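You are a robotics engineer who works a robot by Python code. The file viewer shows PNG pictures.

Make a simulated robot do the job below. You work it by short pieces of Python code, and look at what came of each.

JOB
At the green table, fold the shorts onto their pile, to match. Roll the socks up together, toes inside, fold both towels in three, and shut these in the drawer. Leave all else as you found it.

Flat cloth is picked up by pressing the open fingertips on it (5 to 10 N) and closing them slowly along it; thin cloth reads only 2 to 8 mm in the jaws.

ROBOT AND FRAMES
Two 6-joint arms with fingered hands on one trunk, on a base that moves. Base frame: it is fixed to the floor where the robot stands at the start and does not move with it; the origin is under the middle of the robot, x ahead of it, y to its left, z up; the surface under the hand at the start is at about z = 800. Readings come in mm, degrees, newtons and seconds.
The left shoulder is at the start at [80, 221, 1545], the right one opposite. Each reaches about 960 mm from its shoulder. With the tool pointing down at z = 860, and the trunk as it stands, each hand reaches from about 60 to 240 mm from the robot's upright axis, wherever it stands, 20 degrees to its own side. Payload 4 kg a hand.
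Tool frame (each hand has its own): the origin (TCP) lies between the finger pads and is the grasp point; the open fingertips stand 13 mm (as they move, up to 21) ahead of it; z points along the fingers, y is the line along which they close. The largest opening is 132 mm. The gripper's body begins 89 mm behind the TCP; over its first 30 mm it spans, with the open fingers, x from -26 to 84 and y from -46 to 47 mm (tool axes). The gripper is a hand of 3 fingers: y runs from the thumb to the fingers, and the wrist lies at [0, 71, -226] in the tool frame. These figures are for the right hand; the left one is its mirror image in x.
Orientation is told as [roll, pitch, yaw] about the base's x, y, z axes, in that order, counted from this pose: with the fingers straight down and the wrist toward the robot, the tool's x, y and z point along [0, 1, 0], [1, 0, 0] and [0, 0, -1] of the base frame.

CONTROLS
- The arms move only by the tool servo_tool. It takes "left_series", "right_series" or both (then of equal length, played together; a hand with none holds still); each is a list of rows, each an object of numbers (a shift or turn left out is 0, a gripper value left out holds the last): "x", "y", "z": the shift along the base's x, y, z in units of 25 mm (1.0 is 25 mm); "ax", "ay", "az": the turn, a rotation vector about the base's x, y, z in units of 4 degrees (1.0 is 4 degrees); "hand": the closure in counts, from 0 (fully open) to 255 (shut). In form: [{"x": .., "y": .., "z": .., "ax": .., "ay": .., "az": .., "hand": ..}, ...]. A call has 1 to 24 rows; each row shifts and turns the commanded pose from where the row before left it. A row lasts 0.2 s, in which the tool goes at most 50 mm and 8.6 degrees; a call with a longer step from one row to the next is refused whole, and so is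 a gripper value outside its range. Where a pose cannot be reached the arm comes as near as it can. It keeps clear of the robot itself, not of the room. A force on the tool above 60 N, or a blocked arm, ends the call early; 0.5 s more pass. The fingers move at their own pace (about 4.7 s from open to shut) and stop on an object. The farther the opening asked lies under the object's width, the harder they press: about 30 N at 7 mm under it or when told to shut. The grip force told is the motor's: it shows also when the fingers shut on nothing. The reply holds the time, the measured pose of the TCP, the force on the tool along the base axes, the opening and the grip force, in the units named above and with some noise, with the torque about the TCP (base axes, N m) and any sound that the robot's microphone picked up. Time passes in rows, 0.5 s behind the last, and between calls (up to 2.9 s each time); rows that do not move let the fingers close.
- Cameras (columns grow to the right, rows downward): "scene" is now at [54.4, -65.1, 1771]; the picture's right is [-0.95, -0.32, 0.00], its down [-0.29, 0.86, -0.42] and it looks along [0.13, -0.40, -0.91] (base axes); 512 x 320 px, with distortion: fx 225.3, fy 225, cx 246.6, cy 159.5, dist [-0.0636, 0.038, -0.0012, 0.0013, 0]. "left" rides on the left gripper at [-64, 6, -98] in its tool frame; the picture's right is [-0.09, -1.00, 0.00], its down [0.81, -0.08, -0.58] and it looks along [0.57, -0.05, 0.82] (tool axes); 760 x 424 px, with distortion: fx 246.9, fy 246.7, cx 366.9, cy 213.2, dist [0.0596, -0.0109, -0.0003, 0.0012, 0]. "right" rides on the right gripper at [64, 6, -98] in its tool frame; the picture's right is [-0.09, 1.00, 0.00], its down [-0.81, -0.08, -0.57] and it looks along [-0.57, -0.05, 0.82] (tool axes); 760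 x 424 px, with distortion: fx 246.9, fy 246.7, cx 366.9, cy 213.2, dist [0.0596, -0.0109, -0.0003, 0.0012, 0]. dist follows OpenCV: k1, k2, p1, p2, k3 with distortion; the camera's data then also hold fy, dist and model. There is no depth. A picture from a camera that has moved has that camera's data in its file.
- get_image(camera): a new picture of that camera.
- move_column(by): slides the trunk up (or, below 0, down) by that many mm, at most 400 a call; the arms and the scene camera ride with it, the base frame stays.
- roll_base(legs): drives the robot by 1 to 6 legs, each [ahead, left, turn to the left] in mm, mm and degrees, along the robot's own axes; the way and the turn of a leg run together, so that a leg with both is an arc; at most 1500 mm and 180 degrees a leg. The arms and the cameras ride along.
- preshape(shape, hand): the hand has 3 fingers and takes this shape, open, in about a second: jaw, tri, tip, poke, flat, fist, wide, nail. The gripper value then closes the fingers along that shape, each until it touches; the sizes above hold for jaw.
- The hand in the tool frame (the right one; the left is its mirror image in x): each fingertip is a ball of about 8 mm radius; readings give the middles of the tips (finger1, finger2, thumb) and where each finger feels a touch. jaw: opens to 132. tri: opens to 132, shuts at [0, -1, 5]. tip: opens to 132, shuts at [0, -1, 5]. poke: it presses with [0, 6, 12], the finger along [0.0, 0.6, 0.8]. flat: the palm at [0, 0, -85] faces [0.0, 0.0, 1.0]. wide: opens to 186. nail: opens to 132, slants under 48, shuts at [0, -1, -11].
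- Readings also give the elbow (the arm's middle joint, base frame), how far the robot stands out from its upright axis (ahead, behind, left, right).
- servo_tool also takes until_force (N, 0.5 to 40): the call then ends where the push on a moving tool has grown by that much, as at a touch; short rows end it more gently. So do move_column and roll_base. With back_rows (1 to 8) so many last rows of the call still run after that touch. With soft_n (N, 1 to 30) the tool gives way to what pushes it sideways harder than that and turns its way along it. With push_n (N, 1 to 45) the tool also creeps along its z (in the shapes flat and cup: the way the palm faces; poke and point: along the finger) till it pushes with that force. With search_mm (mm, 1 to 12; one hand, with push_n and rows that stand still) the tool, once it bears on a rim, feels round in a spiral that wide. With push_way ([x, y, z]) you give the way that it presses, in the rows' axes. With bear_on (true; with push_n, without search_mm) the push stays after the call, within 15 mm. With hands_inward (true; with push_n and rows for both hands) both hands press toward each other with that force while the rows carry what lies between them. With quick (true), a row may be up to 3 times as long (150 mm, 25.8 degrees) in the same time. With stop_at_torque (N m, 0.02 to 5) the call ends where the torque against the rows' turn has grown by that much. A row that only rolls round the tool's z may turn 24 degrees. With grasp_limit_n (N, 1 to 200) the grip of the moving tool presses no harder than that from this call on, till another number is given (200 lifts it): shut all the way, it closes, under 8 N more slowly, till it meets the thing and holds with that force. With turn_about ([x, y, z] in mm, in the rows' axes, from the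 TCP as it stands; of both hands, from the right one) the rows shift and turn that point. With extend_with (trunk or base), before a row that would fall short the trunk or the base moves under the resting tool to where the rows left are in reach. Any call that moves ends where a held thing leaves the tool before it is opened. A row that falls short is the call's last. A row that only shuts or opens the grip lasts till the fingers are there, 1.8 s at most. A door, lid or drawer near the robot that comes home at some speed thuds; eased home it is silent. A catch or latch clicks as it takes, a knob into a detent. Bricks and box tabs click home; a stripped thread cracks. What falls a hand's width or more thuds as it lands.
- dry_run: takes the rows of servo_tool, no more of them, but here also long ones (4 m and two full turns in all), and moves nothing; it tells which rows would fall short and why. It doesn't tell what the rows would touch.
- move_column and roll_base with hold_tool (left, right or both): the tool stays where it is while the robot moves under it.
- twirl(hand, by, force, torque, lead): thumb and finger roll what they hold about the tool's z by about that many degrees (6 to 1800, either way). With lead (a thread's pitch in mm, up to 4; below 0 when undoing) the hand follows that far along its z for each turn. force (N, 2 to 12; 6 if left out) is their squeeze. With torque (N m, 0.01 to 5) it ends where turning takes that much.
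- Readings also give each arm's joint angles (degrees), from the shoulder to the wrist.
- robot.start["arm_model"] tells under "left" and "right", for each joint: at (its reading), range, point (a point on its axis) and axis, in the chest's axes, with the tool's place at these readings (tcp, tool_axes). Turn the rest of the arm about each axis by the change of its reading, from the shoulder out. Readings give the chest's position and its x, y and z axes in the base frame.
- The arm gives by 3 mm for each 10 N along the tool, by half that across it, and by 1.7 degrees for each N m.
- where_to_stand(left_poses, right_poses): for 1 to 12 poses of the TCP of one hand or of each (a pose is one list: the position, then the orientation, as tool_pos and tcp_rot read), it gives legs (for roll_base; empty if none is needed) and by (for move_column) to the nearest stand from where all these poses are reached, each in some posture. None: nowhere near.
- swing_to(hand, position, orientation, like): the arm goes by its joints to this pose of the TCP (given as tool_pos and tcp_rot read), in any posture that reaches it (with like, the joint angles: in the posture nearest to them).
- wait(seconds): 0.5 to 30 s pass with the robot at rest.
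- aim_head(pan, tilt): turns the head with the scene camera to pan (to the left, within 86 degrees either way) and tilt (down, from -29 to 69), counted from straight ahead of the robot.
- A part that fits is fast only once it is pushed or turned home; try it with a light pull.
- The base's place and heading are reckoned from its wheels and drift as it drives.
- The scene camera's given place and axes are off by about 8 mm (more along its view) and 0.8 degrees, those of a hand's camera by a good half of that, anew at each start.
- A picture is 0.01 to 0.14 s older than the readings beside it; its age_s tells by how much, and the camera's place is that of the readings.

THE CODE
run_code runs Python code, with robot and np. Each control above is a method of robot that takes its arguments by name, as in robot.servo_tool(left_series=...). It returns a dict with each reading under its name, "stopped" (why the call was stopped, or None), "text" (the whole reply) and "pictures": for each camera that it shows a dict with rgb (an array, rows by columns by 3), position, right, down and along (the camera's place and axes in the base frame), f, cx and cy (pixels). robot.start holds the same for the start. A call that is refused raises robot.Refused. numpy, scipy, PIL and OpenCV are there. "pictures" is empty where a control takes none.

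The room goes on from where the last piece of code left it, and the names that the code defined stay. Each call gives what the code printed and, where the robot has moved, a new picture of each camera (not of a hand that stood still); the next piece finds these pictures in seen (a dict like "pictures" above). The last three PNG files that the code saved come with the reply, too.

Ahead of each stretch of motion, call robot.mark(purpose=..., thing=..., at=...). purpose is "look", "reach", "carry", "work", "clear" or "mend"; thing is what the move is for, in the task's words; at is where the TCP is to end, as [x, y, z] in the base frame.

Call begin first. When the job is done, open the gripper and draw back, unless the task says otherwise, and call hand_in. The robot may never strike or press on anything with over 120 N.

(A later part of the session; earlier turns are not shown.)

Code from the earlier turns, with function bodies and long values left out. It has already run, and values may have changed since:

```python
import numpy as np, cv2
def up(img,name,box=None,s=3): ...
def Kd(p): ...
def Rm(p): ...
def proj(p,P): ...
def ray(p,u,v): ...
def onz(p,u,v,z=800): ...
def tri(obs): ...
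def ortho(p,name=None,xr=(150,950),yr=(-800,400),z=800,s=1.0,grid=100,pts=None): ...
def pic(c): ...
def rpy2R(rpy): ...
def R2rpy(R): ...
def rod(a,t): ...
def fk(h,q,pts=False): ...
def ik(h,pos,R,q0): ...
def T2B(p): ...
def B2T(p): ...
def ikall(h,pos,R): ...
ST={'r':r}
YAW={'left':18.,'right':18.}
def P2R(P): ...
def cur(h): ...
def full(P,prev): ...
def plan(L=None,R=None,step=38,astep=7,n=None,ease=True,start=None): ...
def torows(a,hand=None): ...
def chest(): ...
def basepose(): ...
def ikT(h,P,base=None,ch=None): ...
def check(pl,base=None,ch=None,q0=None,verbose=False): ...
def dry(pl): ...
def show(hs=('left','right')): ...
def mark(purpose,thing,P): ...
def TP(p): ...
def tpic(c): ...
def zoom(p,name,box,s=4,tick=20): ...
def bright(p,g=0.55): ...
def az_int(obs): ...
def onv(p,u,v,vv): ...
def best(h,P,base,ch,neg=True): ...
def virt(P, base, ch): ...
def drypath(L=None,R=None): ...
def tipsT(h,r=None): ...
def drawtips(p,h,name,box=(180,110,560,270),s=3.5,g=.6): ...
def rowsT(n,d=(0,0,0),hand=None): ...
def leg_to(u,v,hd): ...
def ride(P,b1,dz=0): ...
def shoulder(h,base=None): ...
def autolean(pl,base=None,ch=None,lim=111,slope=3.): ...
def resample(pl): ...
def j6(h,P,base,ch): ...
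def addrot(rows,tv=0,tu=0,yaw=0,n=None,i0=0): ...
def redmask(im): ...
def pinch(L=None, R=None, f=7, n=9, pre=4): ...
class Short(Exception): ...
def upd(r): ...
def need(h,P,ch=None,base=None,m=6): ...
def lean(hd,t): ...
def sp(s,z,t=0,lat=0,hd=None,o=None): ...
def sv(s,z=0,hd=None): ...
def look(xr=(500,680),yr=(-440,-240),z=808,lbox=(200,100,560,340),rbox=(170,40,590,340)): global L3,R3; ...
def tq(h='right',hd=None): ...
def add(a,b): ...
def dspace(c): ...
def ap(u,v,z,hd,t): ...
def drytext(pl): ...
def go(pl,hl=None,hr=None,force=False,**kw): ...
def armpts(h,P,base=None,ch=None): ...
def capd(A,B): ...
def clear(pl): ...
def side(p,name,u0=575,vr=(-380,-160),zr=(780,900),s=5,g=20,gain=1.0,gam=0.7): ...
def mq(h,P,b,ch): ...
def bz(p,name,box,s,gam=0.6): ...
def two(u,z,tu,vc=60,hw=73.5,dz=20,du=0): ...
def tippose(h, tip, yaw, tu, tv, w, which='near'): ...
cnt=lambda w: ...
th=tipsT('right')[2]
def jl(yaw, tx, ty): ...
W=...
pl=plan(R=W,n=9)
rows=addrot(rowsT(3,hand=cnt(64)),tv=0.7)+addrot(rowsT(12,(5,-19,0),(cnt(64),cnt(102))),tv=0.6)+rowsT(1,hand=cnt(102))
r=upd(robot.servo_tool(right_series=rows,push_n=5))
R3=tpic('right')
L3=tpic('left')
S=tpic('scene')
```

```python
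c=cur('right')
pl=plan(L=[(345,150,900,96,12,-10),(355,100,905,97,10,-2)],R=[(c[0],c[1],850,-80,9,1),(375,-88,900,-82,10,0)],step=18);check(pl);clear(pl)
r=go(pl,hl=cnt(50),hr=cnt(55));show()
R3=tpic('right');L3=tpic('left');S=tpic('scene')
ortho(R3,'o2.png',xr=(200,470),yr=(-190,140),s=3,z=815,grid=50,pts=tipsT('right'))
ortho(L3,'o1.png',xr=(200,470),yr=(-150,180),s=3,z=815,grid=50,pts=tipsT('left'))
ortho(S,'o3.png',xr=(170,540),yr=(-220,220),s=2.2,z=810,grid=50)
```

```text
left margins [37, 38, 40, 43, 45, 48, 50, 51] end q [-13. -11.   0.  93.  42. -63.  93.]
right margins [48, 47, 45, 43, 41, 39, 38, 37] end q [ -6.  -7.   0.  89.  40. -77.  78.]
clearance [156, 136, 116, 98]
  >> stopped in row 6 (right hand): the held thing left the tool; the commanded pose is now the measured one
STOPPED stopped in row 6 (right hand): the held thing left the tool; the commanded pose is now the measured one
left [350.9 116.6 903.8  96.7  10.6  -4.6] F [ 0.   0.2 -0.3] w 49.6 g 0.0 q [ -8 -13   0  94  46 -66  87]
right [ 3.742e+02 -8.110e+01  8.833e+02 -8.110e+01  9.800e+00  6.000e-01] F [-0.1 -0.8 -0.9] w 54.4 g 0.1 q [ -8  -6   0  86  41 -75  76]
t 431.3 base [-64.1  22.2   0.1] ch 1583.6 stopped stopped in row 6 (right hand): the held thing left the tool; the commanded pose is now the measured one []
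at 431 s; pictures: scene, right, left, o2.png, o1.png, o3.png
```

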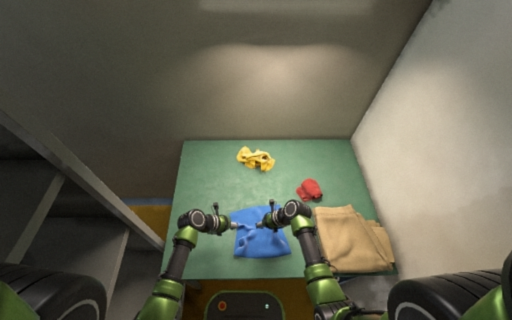

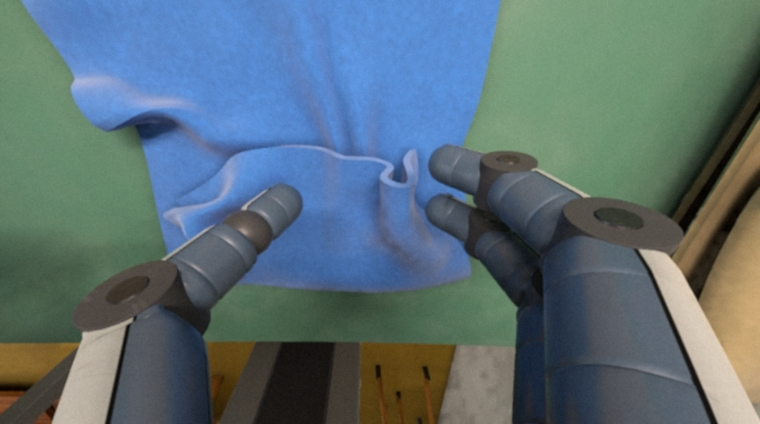

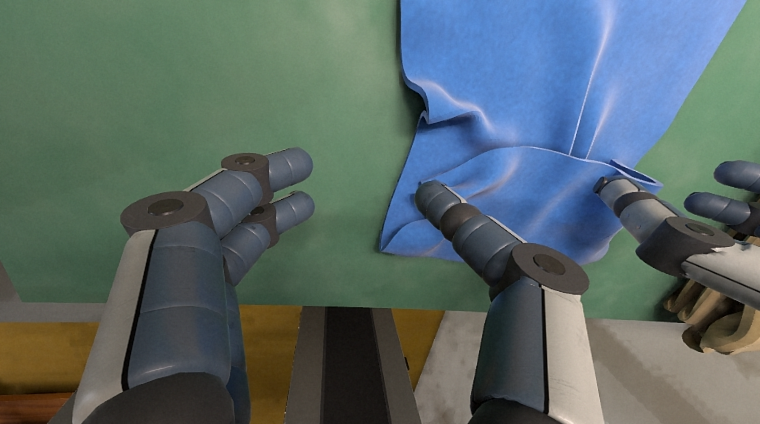

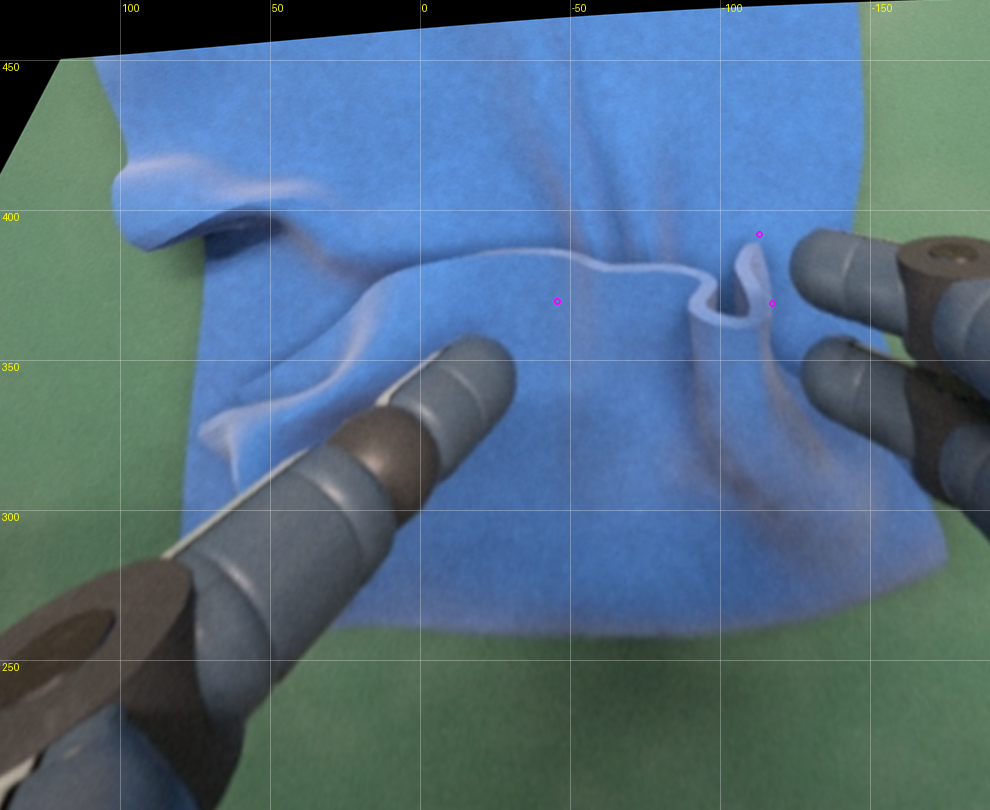

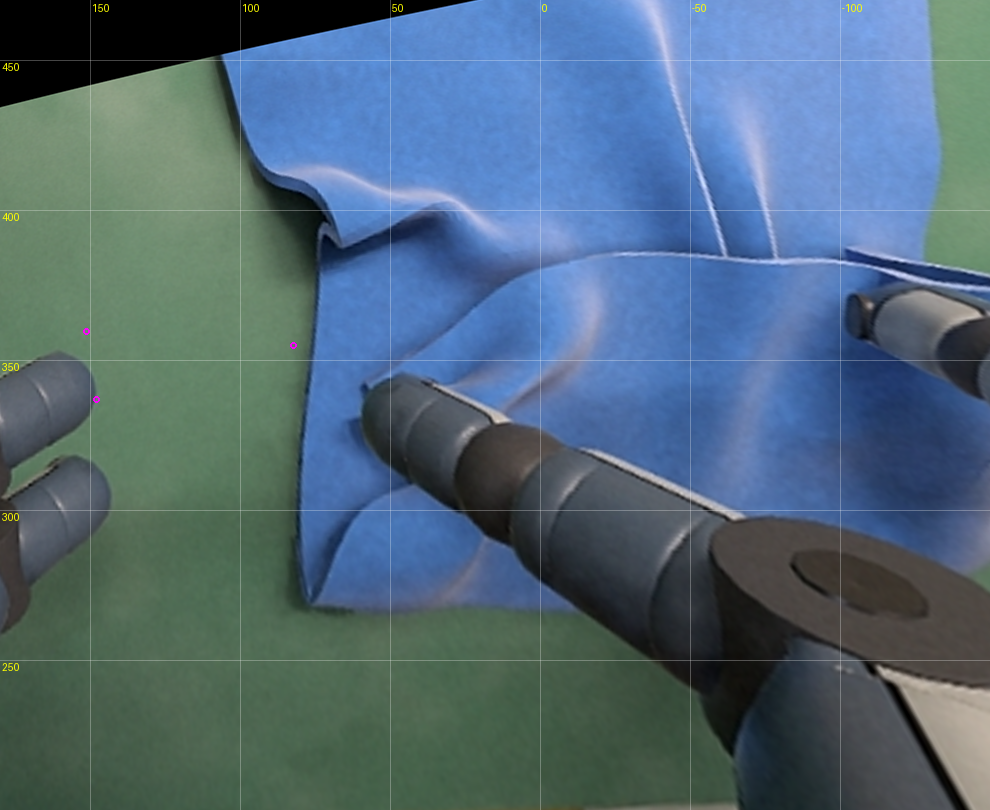

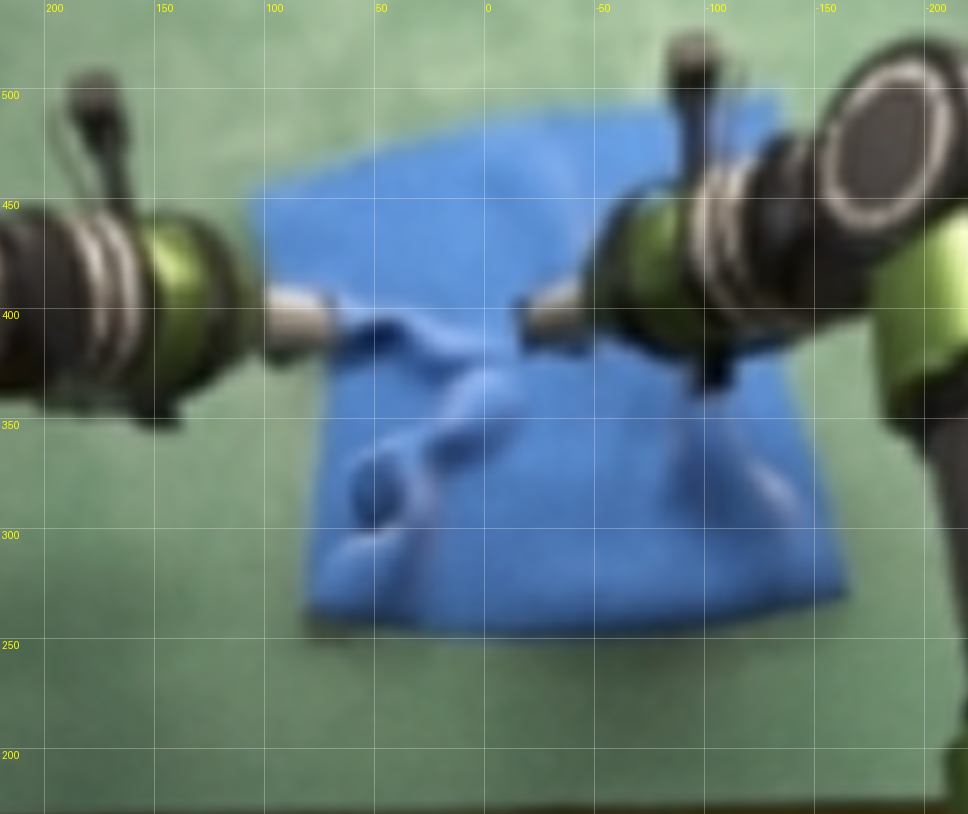

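```python
for bu in (0,50,100,140):
  b=(bu,-15,0);print('base',bu)
  for nm,PLp,PRp in [('pinch45',(445,80,820,48,0,0),(480,-108,820,-42,0,0)),('pinch55',(445,80,820,58,0,0),(480,-108,820,-55,0,0)),
                     ('hang560',(560,85,1190,50,45,0),(560,-115,1190,-50,45,0)),('hang620',(620,85,1190,50,45,0),(620,-115,1190,-50,45,0)),
                     ('near',(290,85,920,50,30,0),(290,-115,920,-50,30,0)),('lay2',(290,85,850,45,45,0),(290,-115,850,-45,45,0))]:
    print('  ',nm,best('left',PLp,b,1584),best('right',PRp,b,1584))
```

```text
base 0
   pinch45 (26, array([-10,  14,   0,  50,  33, -88,  50])) (28, array([-10,  24,   0,  35,  31, -86,  42]))
   pinch55 (30, array([ -9,  11,   0,  54,  37, -84,  57])) (32, array([ -9,  20,   0,  41,  36, -83,  52]))
   hang560 (12, array([ -11,    3,    0,  123,   27, -102,   60])) (12, array([ -11,    3,    0,  123,   27, -102,   60]))
   hang620 (14, array([  -9,   11,    0,  112,   27, -101,   58])) (14, array([  -9,   11,    0,  112,   27, -101,   58]))
   near (32, array([-26, -33,   0, 111,  28, -65,  59])) (32, array([-26, -34,   0, 111,  29, -65,  59]))
   lay2 (33, array([-40, -32,   0,  93,  22, -34,  59])) (33, array([-40, -32,   0,  93,  22, -34,  59]))
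base 50
   pinch45 (24, array([-12,   4,   0,  63,  34, -90,  53])) (23, array([-11,  12,   0,  53,  31, -91,  47]))
   pinch55 (29, array([-11,   3,   0,  65,  37, -86,  60])) (28, array([-10,   9,   0,  56,  36, -86,  56]))
   hang560 (12, array([ -13,   -4,    0,  131,   26, -103,   62])) (12, array([ -12,   -4,    0,  131,   26, -103,   62]))
   hang620 (12, array([ -11,    4,    0,  121,   27, -102,   60])) (12, array([ -10,    4,    0,  121,   27, -102,   60]))
   near (26, array([-38, -40,   0, 113,  27, -56,  69])) (26, array([-38, -40,   0, 113,  27, -56,  68]))
   lay2 (29, array([-64, -36,   0,  94,   0, -27,  98])) (29, array([-64, -36,   0,  94,   0, -27,  98]))
base 100
   pinch45 (24, array([-13,  -3,   0,  72,  34, -90,  54])) (22, array([-13,   3,   0,  64,  32, -93,  49]))
   pinch55 (29, array([-12,  -5,   0,  73,  38, -85,  61])) (28, array([-12,   1,   0,  67,  36, -87,  58]))
   hang560 (9, array([ -15,  -12,    0,  138,   25, -101,   63])) (9, array([ -15,  -12,    0,  138,   25, -101,   63]))
   hang620 (12, array([ -12,   -3,    0,  129,   26, -103,   61])) (12, array([ -12,   -3,    0,  129,   26, -103,   61]))
   near (21, array([-62, -44,   0, 115,  17, -44,  95])) (21, array([-62, -44,   0, 114,  17, -44,  95]))
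   lay2 (13, array([ 78, -52,   0,  94,  20, -68, -55])) (13, array([ 77, -52,   0,  94,  20, -68, -55]))
base 140
   pinch45 (25, array([-15,  -9,   0,  77,  35, -89,  56])) (22, array([-14,  -3,   0,  71,  33, -93,  51]))
   pinch55 (31, array([-14, -11,   0,  79,  38, -84,  63])) (28, array([-13,  -5,   0,  74,  37, -86,  60]))
   hang560 (3, array([-18, -18,   0, 143,  24, -99,  65])) (3, array([-17, -18,   0, 143,  24, -99,  65]))
   hang620 (11, array([ -14,   -9,    0,  135,   25, -102,   63])) (11, array([ -14,   -9,    0,  135,   25, -102,   63]))
   near (12, array([-94, -45,   0, 115,  -5, -40, 139])) (12, array([-94, -45,   0, 115,  -5, -40, 140]))
   lay2 (12, array([ 52, -54,   0,  94,  32, -59, -40])) (12, array([ 52, -54,   0,  94,  32, -59, -39]))
at 431 s; pictures: none, as the robot has not moved
```

```python
mark('mend','blue towel: take it up again by the far corners',(460,-15,820))
lg=leg_to(22,-15,0);print(lg)
r=upd(robot.roll_base(legs=[lg]))
for h in YAW: YAW[h]+=lg[2]
pl=plan(L=[(436,80,870,56,2,2)],R=[(474,-104,870,-45,2,-2)],step=20);check(pl);clear(pl)
r=go(pl,hl=cnt(42),hr=cnt(42));show()
R3=tpic('right');L3=tpic('left');S=tpic('scene')
ortho(R3,'o2.png',xr=(400,540),yr=(-180,-20),s=5,z=806,grid=25,pts=tipsT('right'))
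ortho(L3,'o1.png',xr=(380,520),yr=(0,160),s=5,z=806,grid=25,pts=tipsT('left'))
```

```text
[86.1, -37.2, -0.1]
left margins [49, 47, 43, 38, 34, 30, 27, 24, 22] end q [-12.   1.   0.  76.  34. -92.  65.]
right margins [39, 37, 34, 31, 27, 24, 21, 19, 18] end q [-12.   9.   0.  66.  31. -97.  55.]
clearance [106, 99, 94, 73, 55]
left [437.6  80.1 869.4  56.    2.1   1.9] F [-0.1  0.3  0.3] w 41.9 g 0.0 q [-12   1   0  77  34 -92  64]
right [ 475.  -104.1  869.4  -45.2    2.    -1.8] F [-0.5 -0.6  0. ] w 42.2 g 0.0 q [-12   9   0  67  31 -97  55]
t 435.7 base [ 25.2 -11.7   0.1] ch 1583.6 stopped None []
at 436 s; pictures: scene, right, left, o2.png, o1.png
```

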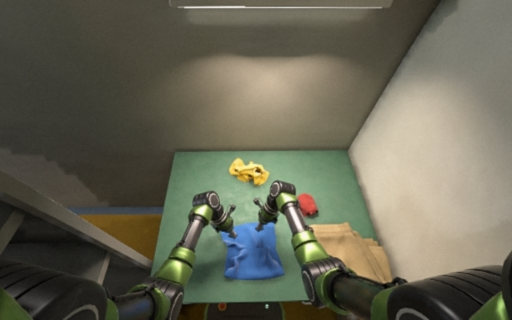

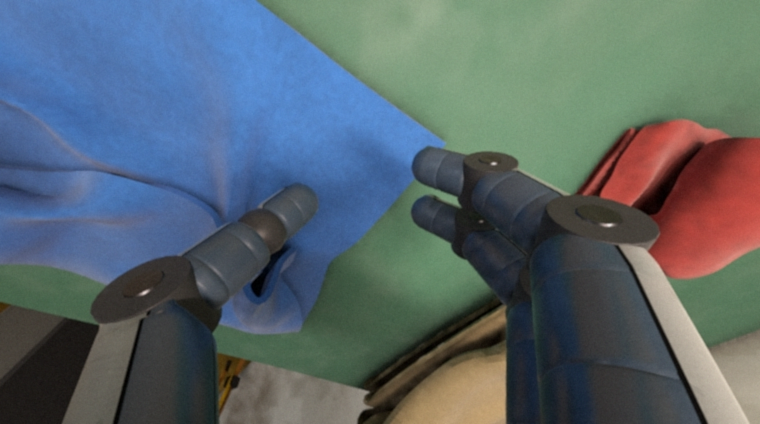

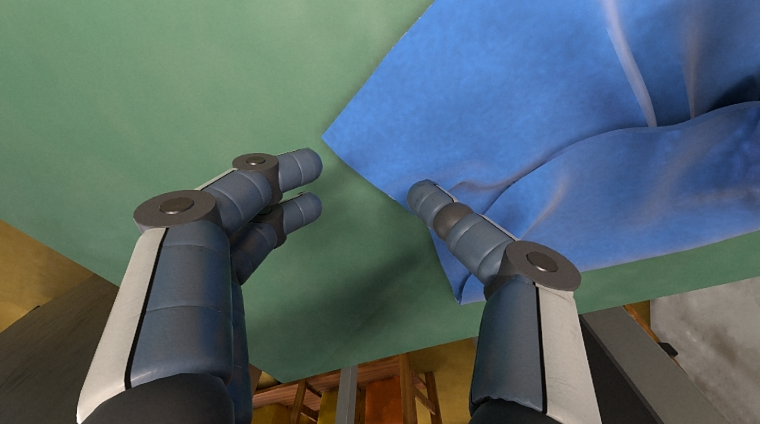

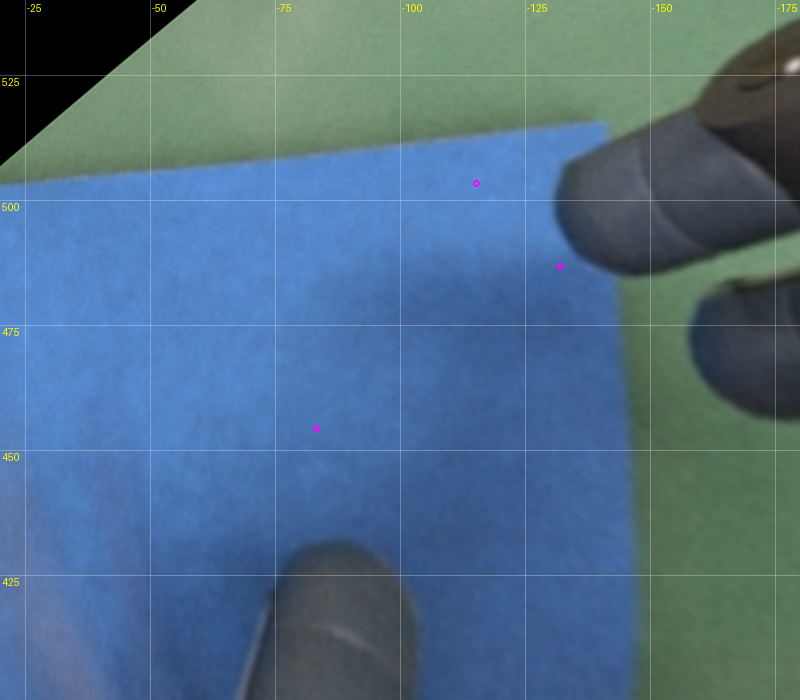

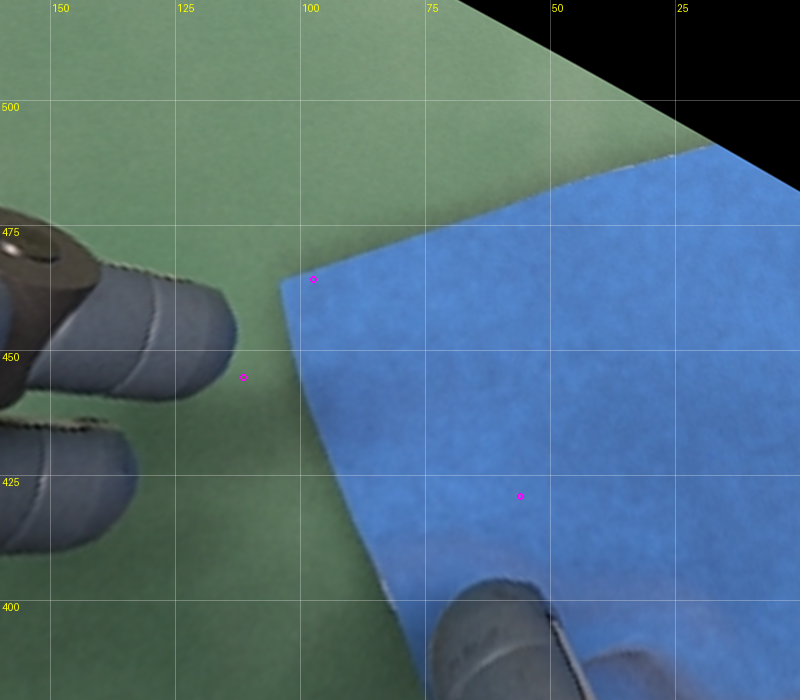

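```python
def cpose(corner,yaw,d,z,ty=-1.8):
    e=np.array([np.cos(np.radians(yaw+180)),np.sin(np.radians(yaw+180))]);p=np.array(corner,float)+d*e
    return (p[0],p[1],z,yaw,*jl(yaw,0,ty)),np.r_[e,0]
PLp,eL=cpose((462,106),63,50,821);PRp,eR=cpose((513,-143),-41,50,821)
pl=plan(L=[PLp[:2]+(845,)+PLp[3:],PLp],R=[PRp[:2]+(845,)+PRp[3:],PRp],step=14);check(pl);clear(pl)
r=go(pl,hl=cnt(40),hr=cnt(40))
r=pinch(L=(cnt(40),eL*11),R=(cnt(40),eR*11),f=8,n=10,pre=4);show()
cl,cr=cur('left'),cur('right');print(np.linalg.norm(cl[:3]-cr[:3]))
R3=tpic('right');L3=tpic('left')
```

```text
left margins [22, 24, 27, 30, 32, 33, 34] end q [-14.   5.   0.  63.  38. -80.  66.]
right margins [18, 18, 18, 19, 21, 23, 24] end q [-11.  15.   0.  50.  29. -90.  45.]
clearance [54, 46, 45, 44]
  >> stopped in row 8 (left hand): the held thing left the tool; the commanded pose is now the measured one
left [4.388e+02 5.890e+01 8.160e+02 6.280e+01 6.000e-01 1.500e+00] F [-0.   1.   7.2] w 24.0 g 0.2 q [-14   6   0  61  38 -80  66]
right [ 474.4 -109.3  814.2  -40.7    1.4   -1.3] F [-0.6  0.2  2.6] w 14.4 g 13.1 q [-11  15   0  48  29 -89  45]
t 439.5 base [ 25.2 -11.7   0.1] ch 1583.8 stopped stopped in row 8 (left hand): the held thing left the tool; the commanded pose is now the measured one []
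171.94374079913462
at 440 s; pictures: scene, right, left
```

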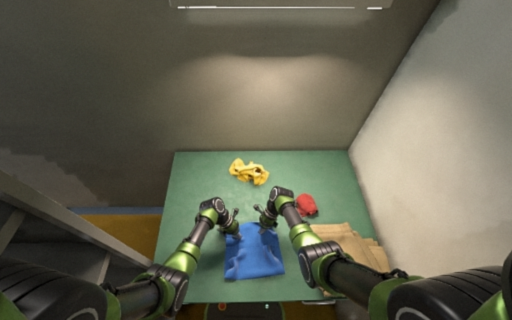

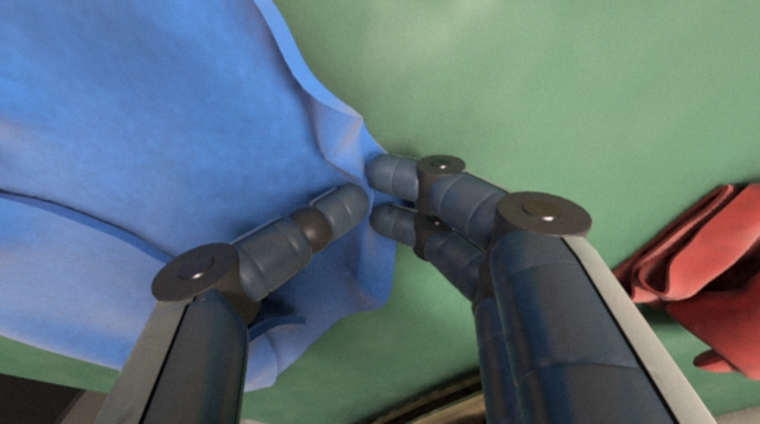

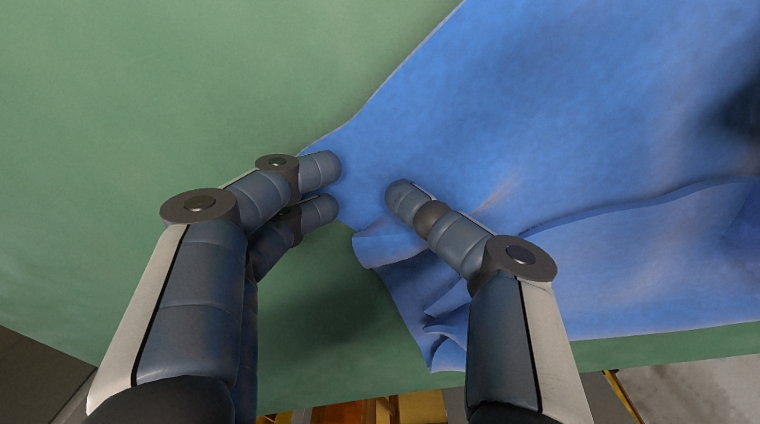

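```python
r=ST['r']
print(np.round(tipsT('left'),1),tq('left',243),B2T(r['left_ft_torque']),np.round(r['left_fingertips'],1))
print(np.round(tipsT('right'),1),tq('right',139),np.round(r['right_fingertips'],1))
bz(L3,'a.png',(240,90,540,290),3.5,0.9);bz(R3,'b.png',(220,90,520,330),3.5,0.9)
```

```text
[[458.   69.9 812.2]
 [437.5  81.5 812.9]
 [431.   44.1 812. ]] 0.11 [-0.071873    0.09238112 -0.05      ] [[-12.   18.4   4.3]
 [ 11.5  19.4   3.7]
 [  0.2 -16.9   3.5]]
[[ 489.4 -106.   811.4]
 [ 473.2 -124.4  812.6]
 [ 468.6 -104.8  814.4]] -0.08 [[ 12.3   9.2   3.1]
 [-12.2   8.9   1.9]
 [ -0.3  -7.3  -0.4]]
at 440 s; pictures: a.png, b.png
```

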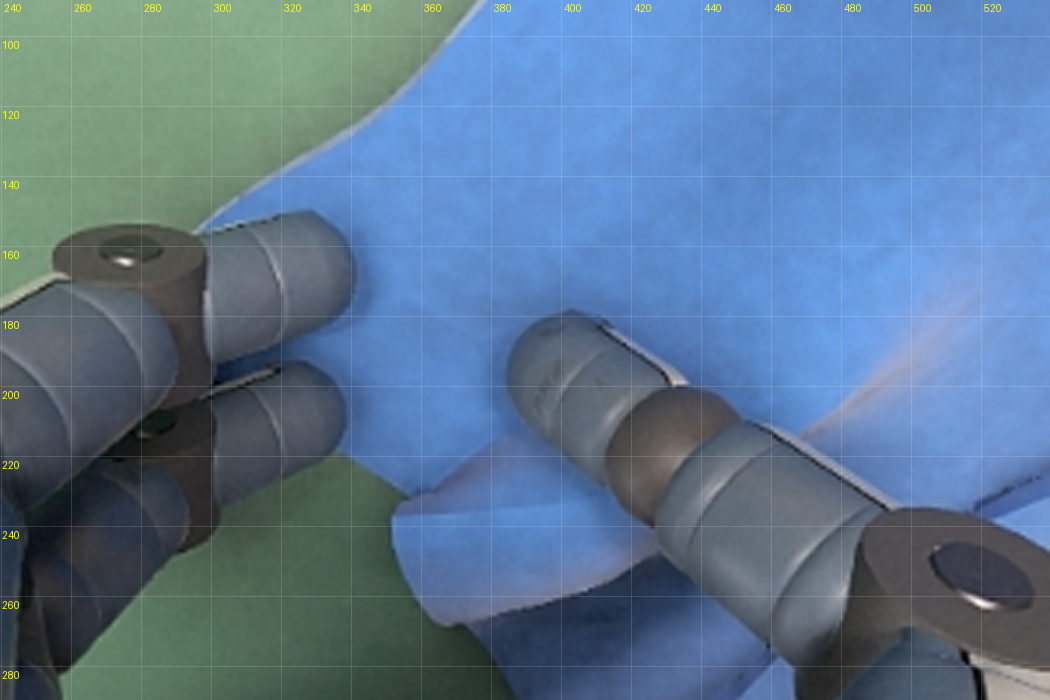

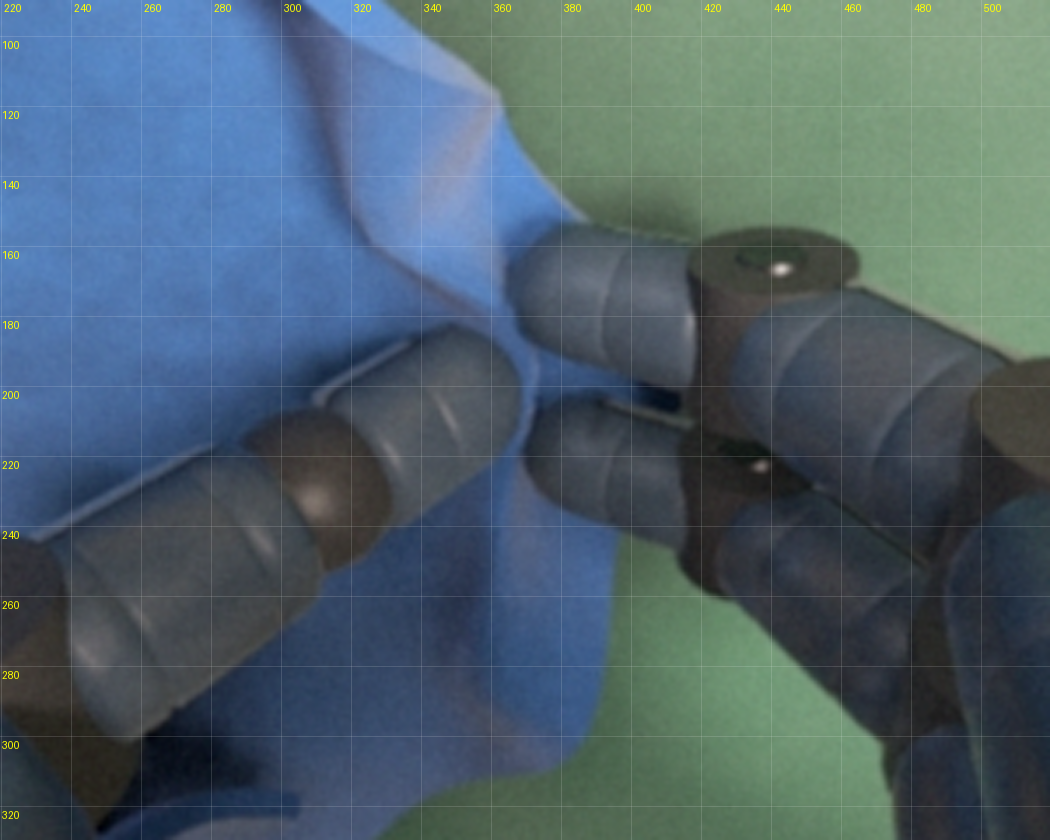

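```python
ortho(L3,'o1.png',xr=(380,520),yr=(0,160),s=5,z=806,grid=25,pts=tipsT('left'))
r=upd(robot.servo_tool(right_series=rowsT(4,hand=255),push_n=6));show(('right',));print(np.round(r['right_fingertips'],1))
```

```text
>> left_mean force: [1.55, 2.31, 9.57]
  >> right_mean force: [-0.24, -0.6, 5.49]
right [ 474.3 -109.1  813.9  -40.7    1.5   -1.4] F [-0.3 -0.9  5.5] w 8.6 g 30.3 q [-11  15   0  48  29 -89  45]
t 441.4 base [ 25.2 -11.7   0.1] ch 1583.7 stopped None []
[[ 12.2   4.2   0.5]
 [-11.6   7.8   3.2]
 [ -0.5  -0.7  -1.7]]
at 441 s; pictures: scene, right, o1.png
```

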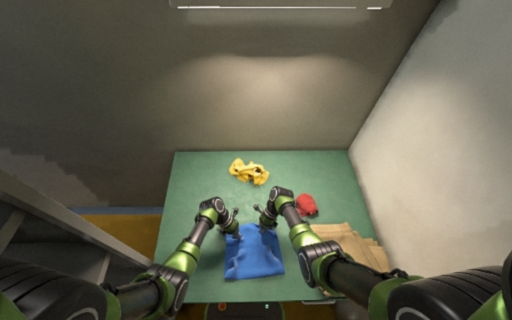

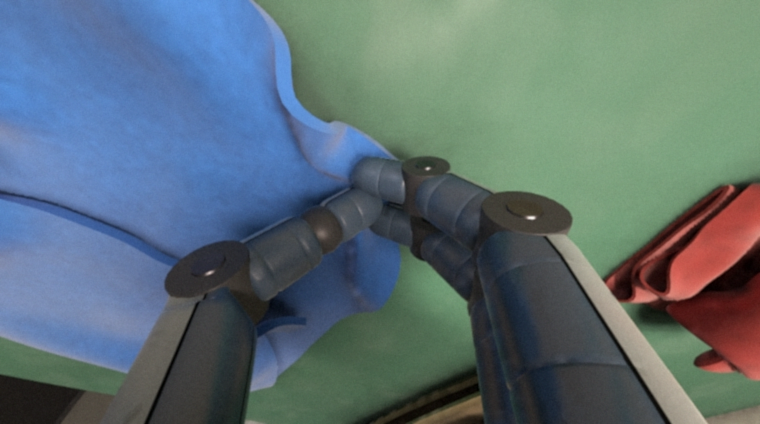

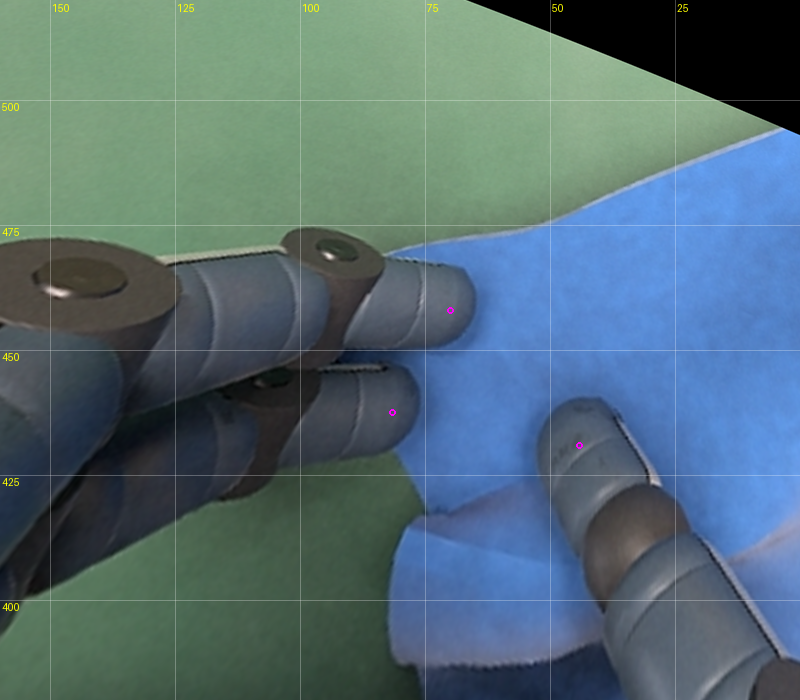

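```python
for b in [(25,-12,0),(25,-40,0),(-20,-40,0),(70,-40,0)]:
  print(b)
  for u,z,tus in [(272,822,(10,20)),(420,1065,(45,55,65)),(283,920,(20,30,40)),(385,830,(-10,0,10))]:
    print('  ',u,z,[(tu,mq('left',(u,62,z,8,tu,0),b,1584),mq('right',(u,-148,z,-4,tu,0),b,1584)) for tu in tus])
S=tpic('scene');ortho(S,'o3.png',xr=(170,540),yr=(-220,220),s=2.2,z=810,grid=50)
```

```text
(25, -12, 0)
   272 822 [(10, ' 23/ 85', ' 19/ 88'), (20, ' 34/ 89', ' 31/ 92')]
   420 1065 [(45, ' 16/126', ' 16/129'), (55, ' 21/125', ' 18/128'), (65, ' 23/123', ' 20/126')]
   283 920 [(20, ' 18/109', ' 15/112'), (30, ' 30/111', ' 29/113'), (40, ' 34/110', ' 27/113')]
   385 830 [(-10, '  6/ 50', '  2/ 54'), (0, ' 10/ 64', '  7/ 68'), (10, ' 18/ 74', ' 14/ 77')]
(25, -40, 0)
   272 822 [(10, ' 22/ 87', ' 20/ 87'), (20, ' 33/ 91', ' 32/ 91')]
   420 1065 [(45, ' 17/127', ' 15/128'), (55, ' 19/127', ' 19/127'), (65, ' 22/125', ' 22/125')]
   283 920 [(20, ' 18/111', ' 16/111'), (30, ' 30/112', ' 28/112'), (40, ' 30/111', ' 30/112')]
   385 830 [(-10, '  4/ 53', '  3/ 53'), (0, '  9/ 66', '  8/ 66'), (10, ' 16/ 75', ' 15/ 75')]
(-20, -40, 0)
   272 822 [(10, ' 19/ 82', ' 18/ 82'), (20, ' 30/ 87', ' 29/ 87')]
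   420 1065 [(45, ' 15/123', ' 14/123'), (55, ' 24/123', ' 23/123'), (65, ' 25/121', ' 25/121')]
   283 920 [(20, ' 14/107', ' 13/107'), (30, ' 26/109', ' 25/109'), (40, ' 35/109', ' 35/109')]
   385 830 [(-10, '  8/ 38', '  7/ 38'), (0, ' 10/ 56', '  9/ 56'), (10, ' 17/ 68', ' 16/ 68')]
(70, -40, 0)
   272 822 [(10, ' 26/ 90', ' 24/ 90'), (20, ' 38/ 93', ' 36/ 93')]
   420 1065 [(45, ' 15/132', ' 15/132'), (55, ' 16/130', ' 16/130'), (65, ' 19/127', ' 19/127')]
   283 920 [(20, ' 22/113', ' 20/113'), (30, ' 29/114', ' 29/114'), (40, ' 27/113', ' 27/113')]
   385 830 [(-10, '  2/ 63', '  1/ 63'), (0, '  9/ 74', '  7/ 74'), (10, ' 17/ 82', ' 16/ 82')]
at 441 s; pictures: o3.png
```

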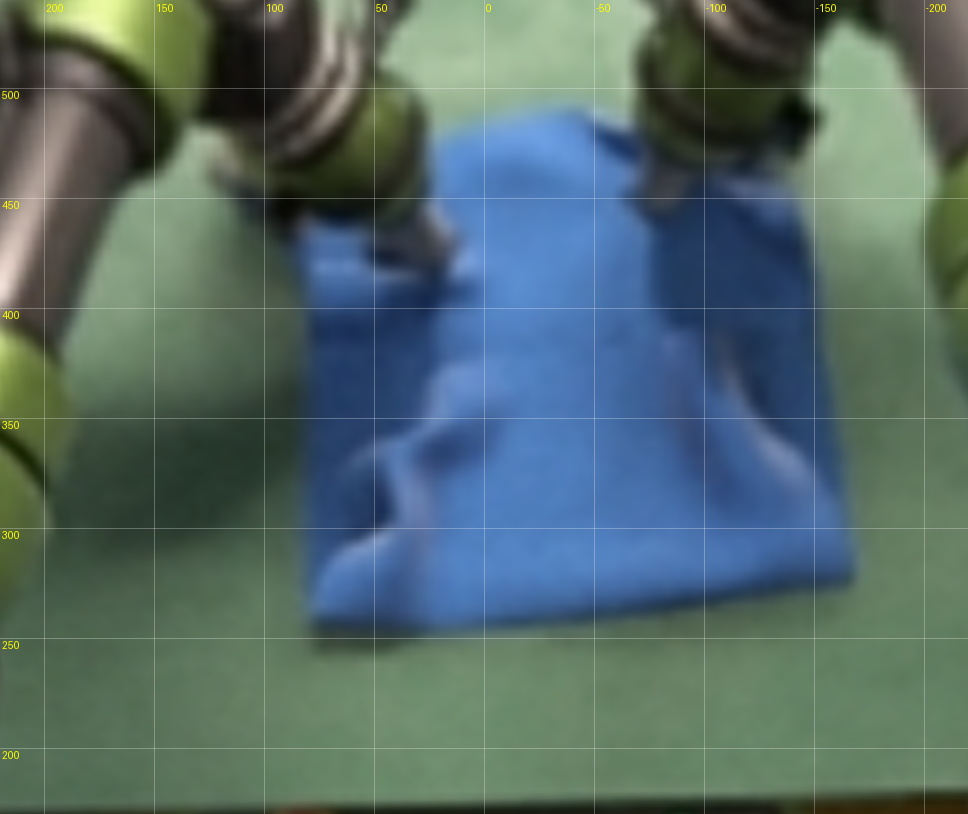

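```python
cl,cr=cur('left'),cur('right')
r=upd(robot.servo_tool(left_series=rowsT(4,(0,0,12),hand=cnt(34)),right_series=rowsT(4,(0,0,12),hand=cnt(34))))
mark('reach','blue towel: ends of the first fold',(283,-44,820))
pl=plan(L=[(cl[0]-8,cl[1]+8,868,58,3,0),(350,72,890,32,8,0),(276,60,862,8,8,0)],R=[(cr[0]-8,cr[1]-8,868,-38,4,0),(380,-140,890,-20,9,0),(293,-148,862,1,8,0)],step=26);check(pl);clear(pl)
r=go(pl,hl=cnt(34),hr=cnt(34));show()
R3=tpic('right');L3=tpic('left');S=tpic('scene')
ortho(R3,'o2.png',xr=(220,400),yr=(-210,-50),s=5,z=815,grid=25,pts=tipsT('right'))
ortho(L3,'o1.png',xr=(210,390),yr=(-40,120),s=5,z=815,grid=25,pts=tipsT('left'))
```

```text
left margins [33, 31, 27, 24, 21, 18, 16, 14, 13, 13, 14, 15] end q [ -34.  -17.    0.   93.   22. -100.   40.]
right margins [24, 21, 16, 14, 11, 10, 8, 7, 7, 7, 8, 9] end q [ -21.  -18.    0.   94.   11. -106.   20.]
clearance [44, 54, 58, 46, 42, 33]
left [ 2.758e+02  5.980e+01  8.622e+02  7.900e+00  8.100e+00 -1.000e-01] F [0.1 0.8 0.1] w 33.6 g 0.0 q [ -34  -17    0   93   22 -100   40]
right [ 292.4 -147.5  862.3    0.9    8.     0. ] F [ 0.3 -0.2 -0.2] w 33.9 g 0.1 q [ -21  -18    0   94   11 -106   21]
t 445.7 base [ 25.2 -11.7   0.1] ch 1583.6 stopped None []
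at 446 s; pictures: scene, right, left, o2.png, o1.png
```

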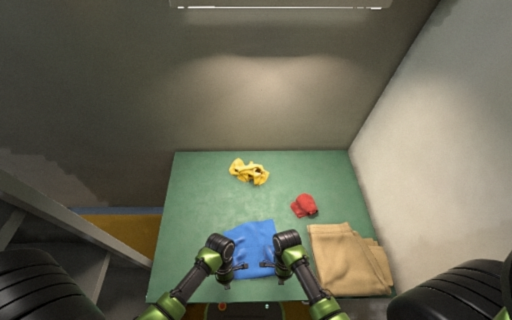

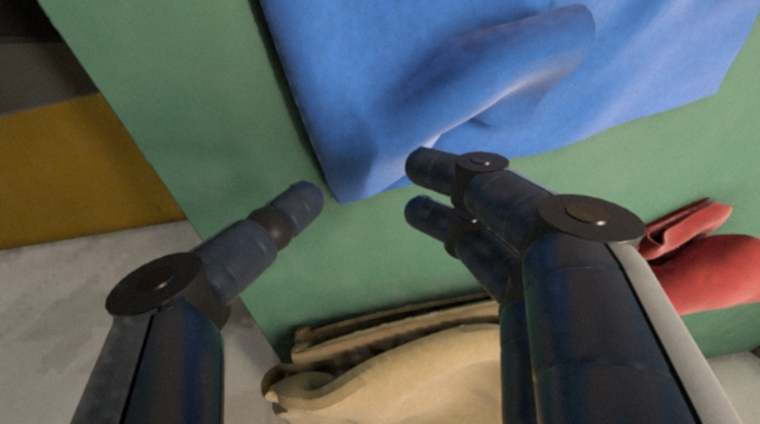

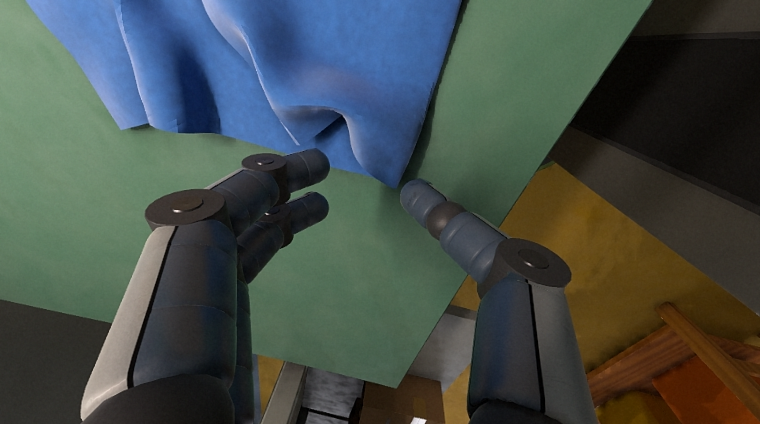

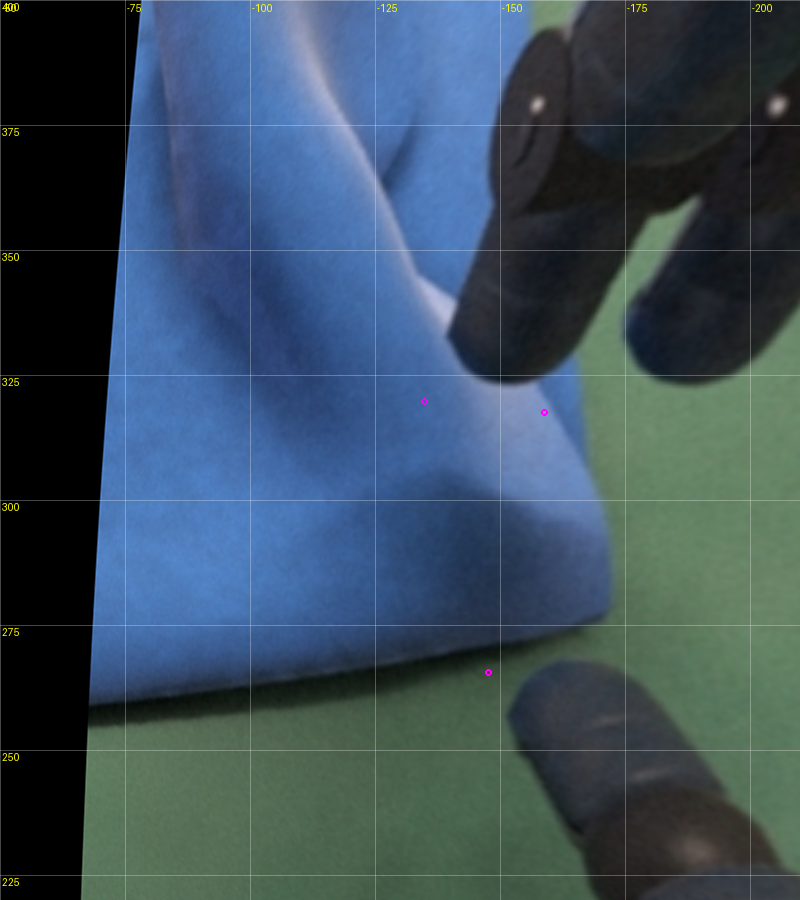

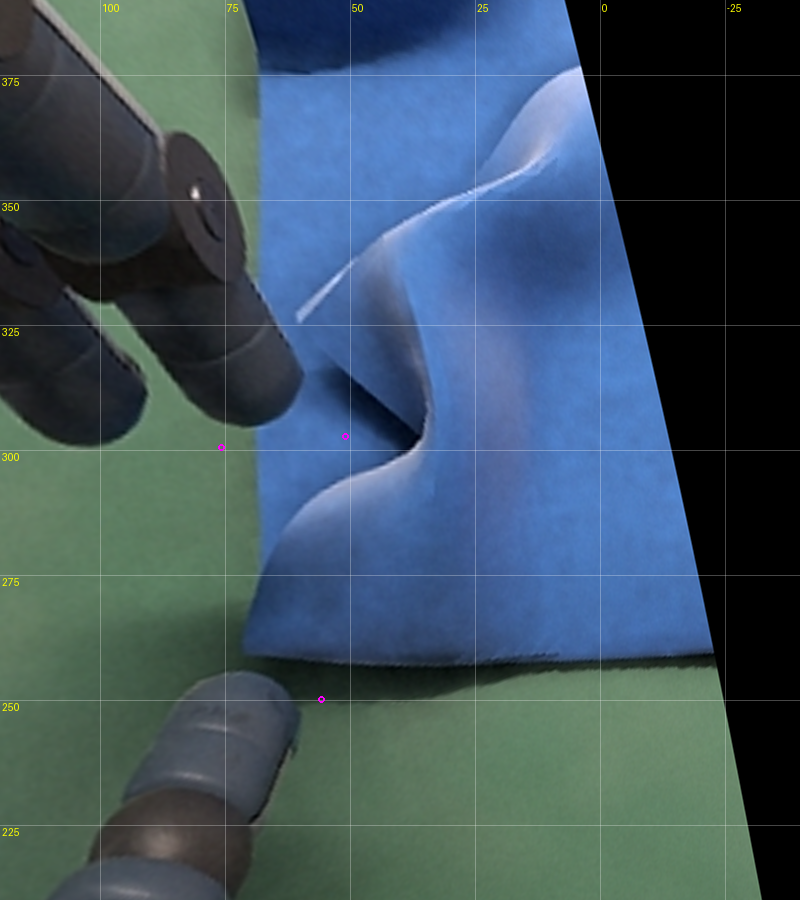

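```python
PLp=(264,50,820,6,7,-2);PRp=(277,-146,820,3,7,2)
pl=plan(L=[(264,51,848,7,7,-2),PLp],R=[(277,-146,848,3,7,2),PRp],step=12);check(pl);clear(pl)
r=go(pl,hl=cnt(23),hr=cnt(23));show();print(np.round(tipsT('left'),1),np.round(tipsT('right'),1))
r=pinch(L=(cnt(23),(5,0,0)),R=(cnt(23),(5,0,0)),f=5,n=5,pre=2);show();print(np.round(r['left_fingertips'],1),np.round(r['right_fingertips'],1))
R3=tpic('right');L3=tpic('left')
```

```text
left margins [14, 15, 16, 17, 19, 20, 21] end q [-35. -15.   0.  83.  23. -93.  36.]
right margins [8, 9, 10, 11, 13, 14, 15] end q [-21. -17.   0.  85.  11. -99.  16.]
clearance [23, 23, 24, 24]
left [263.4  50.2 820.6   6.1   7.   -2.2] F [ 0.6 -0.   1.8] w 21.8 g 0.0 q [-35 -15   0  84  23 -93  36]
right [ 276.6 -146.6  820.8    3.2    7.1    1.8] F [0.4 0.1 0.8] w 23.7 g 0.1 q [-22 -17   0  86  11 -99  17]
t 447.6 base [ 25.2 -11.7   0.1] ch 1583.7 stopped None []
[[283.8  39.9 818.6]
 [281.9  64.2 817.5]
 [242.8  47.6 813.8]] [[ 296.4 -133.6  818.7]
 [ 297.2 -157.9  818.5]
 [ 256.5 -147.6  814.5]]
  >> stopped in row 7 (left hand): the held thing left the tool; the commanded pose is now the measured one
left [267.2  49.6 819.3   6.1   7.   -2.2] F [0.5 0.7 4.1] w 0.0 g 0.0 q [-35 -14   0  83  23 -93  36]
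right [ 280.  -146.   819.7    3.1    7.1    1.8] F [ 0.  -0.4  1.6] w 4.5 g 29.7 q [-22 -17   0  85  11 -99  17]
t 449.4 base [ 25.2 -11.7   0.1] ch 1583.7 stopped stopped in row 7 (left hand): the held thing left the tool; the commanded pose is now the measured one []
[[-11.7   5.6   3.8]
 [ 11.7   4.9   4.3]
 [  0.6  -6.1   3.6]] [[ 12.    4.8   1.6]
 [-12.4   2.3   2.2]
 [  0.   -0.6  -1.4]]
at 450 s; pictures: scene, right, left
```

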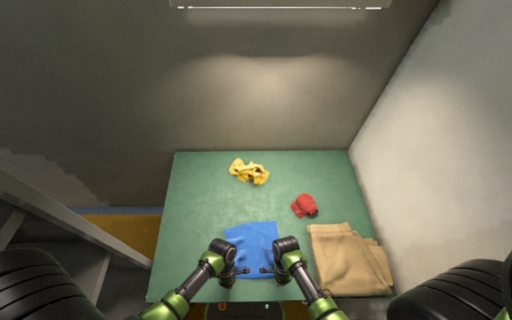

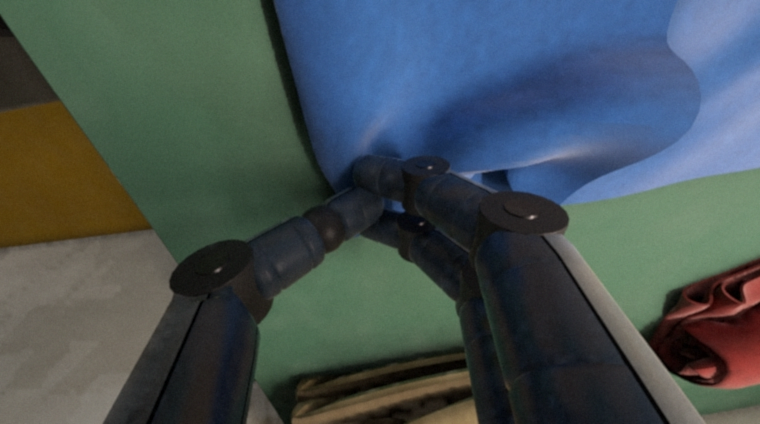

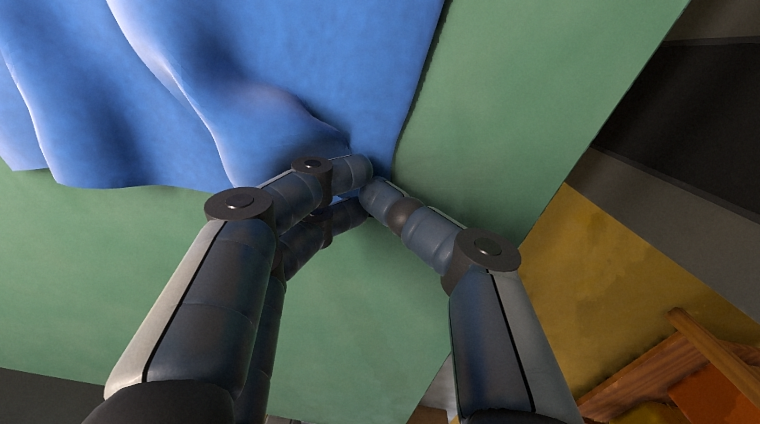

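```python
mark('mend','blue towel: ends of the first fold',(272,-48,822))
WL=[tippose('left',(250,48,822),6,12,-2,10,'thumb'),tippose('left',(240,48,826),6,20,-2,36,'thumb')]
WR=[tippose('right',(266,-146,822),3,12,2,10,'thumb'),tippose('right',(253,-146,826),3,18,2,40,'thumb')]
pl=plan(L=WL,R=WR,n=8);check(pl);clear(pl)
r=go(pl,hl=[None,None]+[cnt(36)]*9,hr=[cnt(40)]*9);show();print(np.round(tipsT('left'),1),np.round(tipsT('right'),1))
R3=tpic('right');L3=tpic('left')
ortho(R3,'o2.png',xr=(220,400),yr=(-210,-50),s=5,z=812,grid=25,pts=tipsT('right'))
ortho(L3,'o1.png',xr=(210,390),yr=(-40,120),s=5,z=812,grid=25,pts=tipsT('left'))
```

```text
left margins [21, 22, 23, 25, 26, 28, 30, 31, 32] end q [-44. -22.   0.  93.  18. -82.  44.]
right margins [15, 16, 17, 19, 20, 21, 23, 24, 24] end q [-26. -24.   0.  94.   9. -90.  21.]
clearance [17, 17, 24, 20, 19]
left [263.3  51.3 838.    6.   19.9  -2. ] F [-0.1  0.3  0. ] w 35.8 g 0.0 q [-44 -22   0  93  18 -82  44]
right [ 278.6 -145.2  838.7    3.2   18.     1.9] F [-0.5 -0.6 -0.8] w 41.3 g 0.0 q [-27 -24   0  95   9 -90  22]
t 451.7 base [ 25.2 -11.7   0.1] ch 1583.6 stopped None []
[[290.7  42.1 842.9]
 [287.9  66.4 841.2]
 [239.2  48.4 824.8]] [[ 305.2 -131.3  843. ]
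 [ 306.5 -155.6  842.5]
 [ 252.9 -146.3  825.9]]
at 452 s; pictures: scene, right, left, o2.png, o1.png
```

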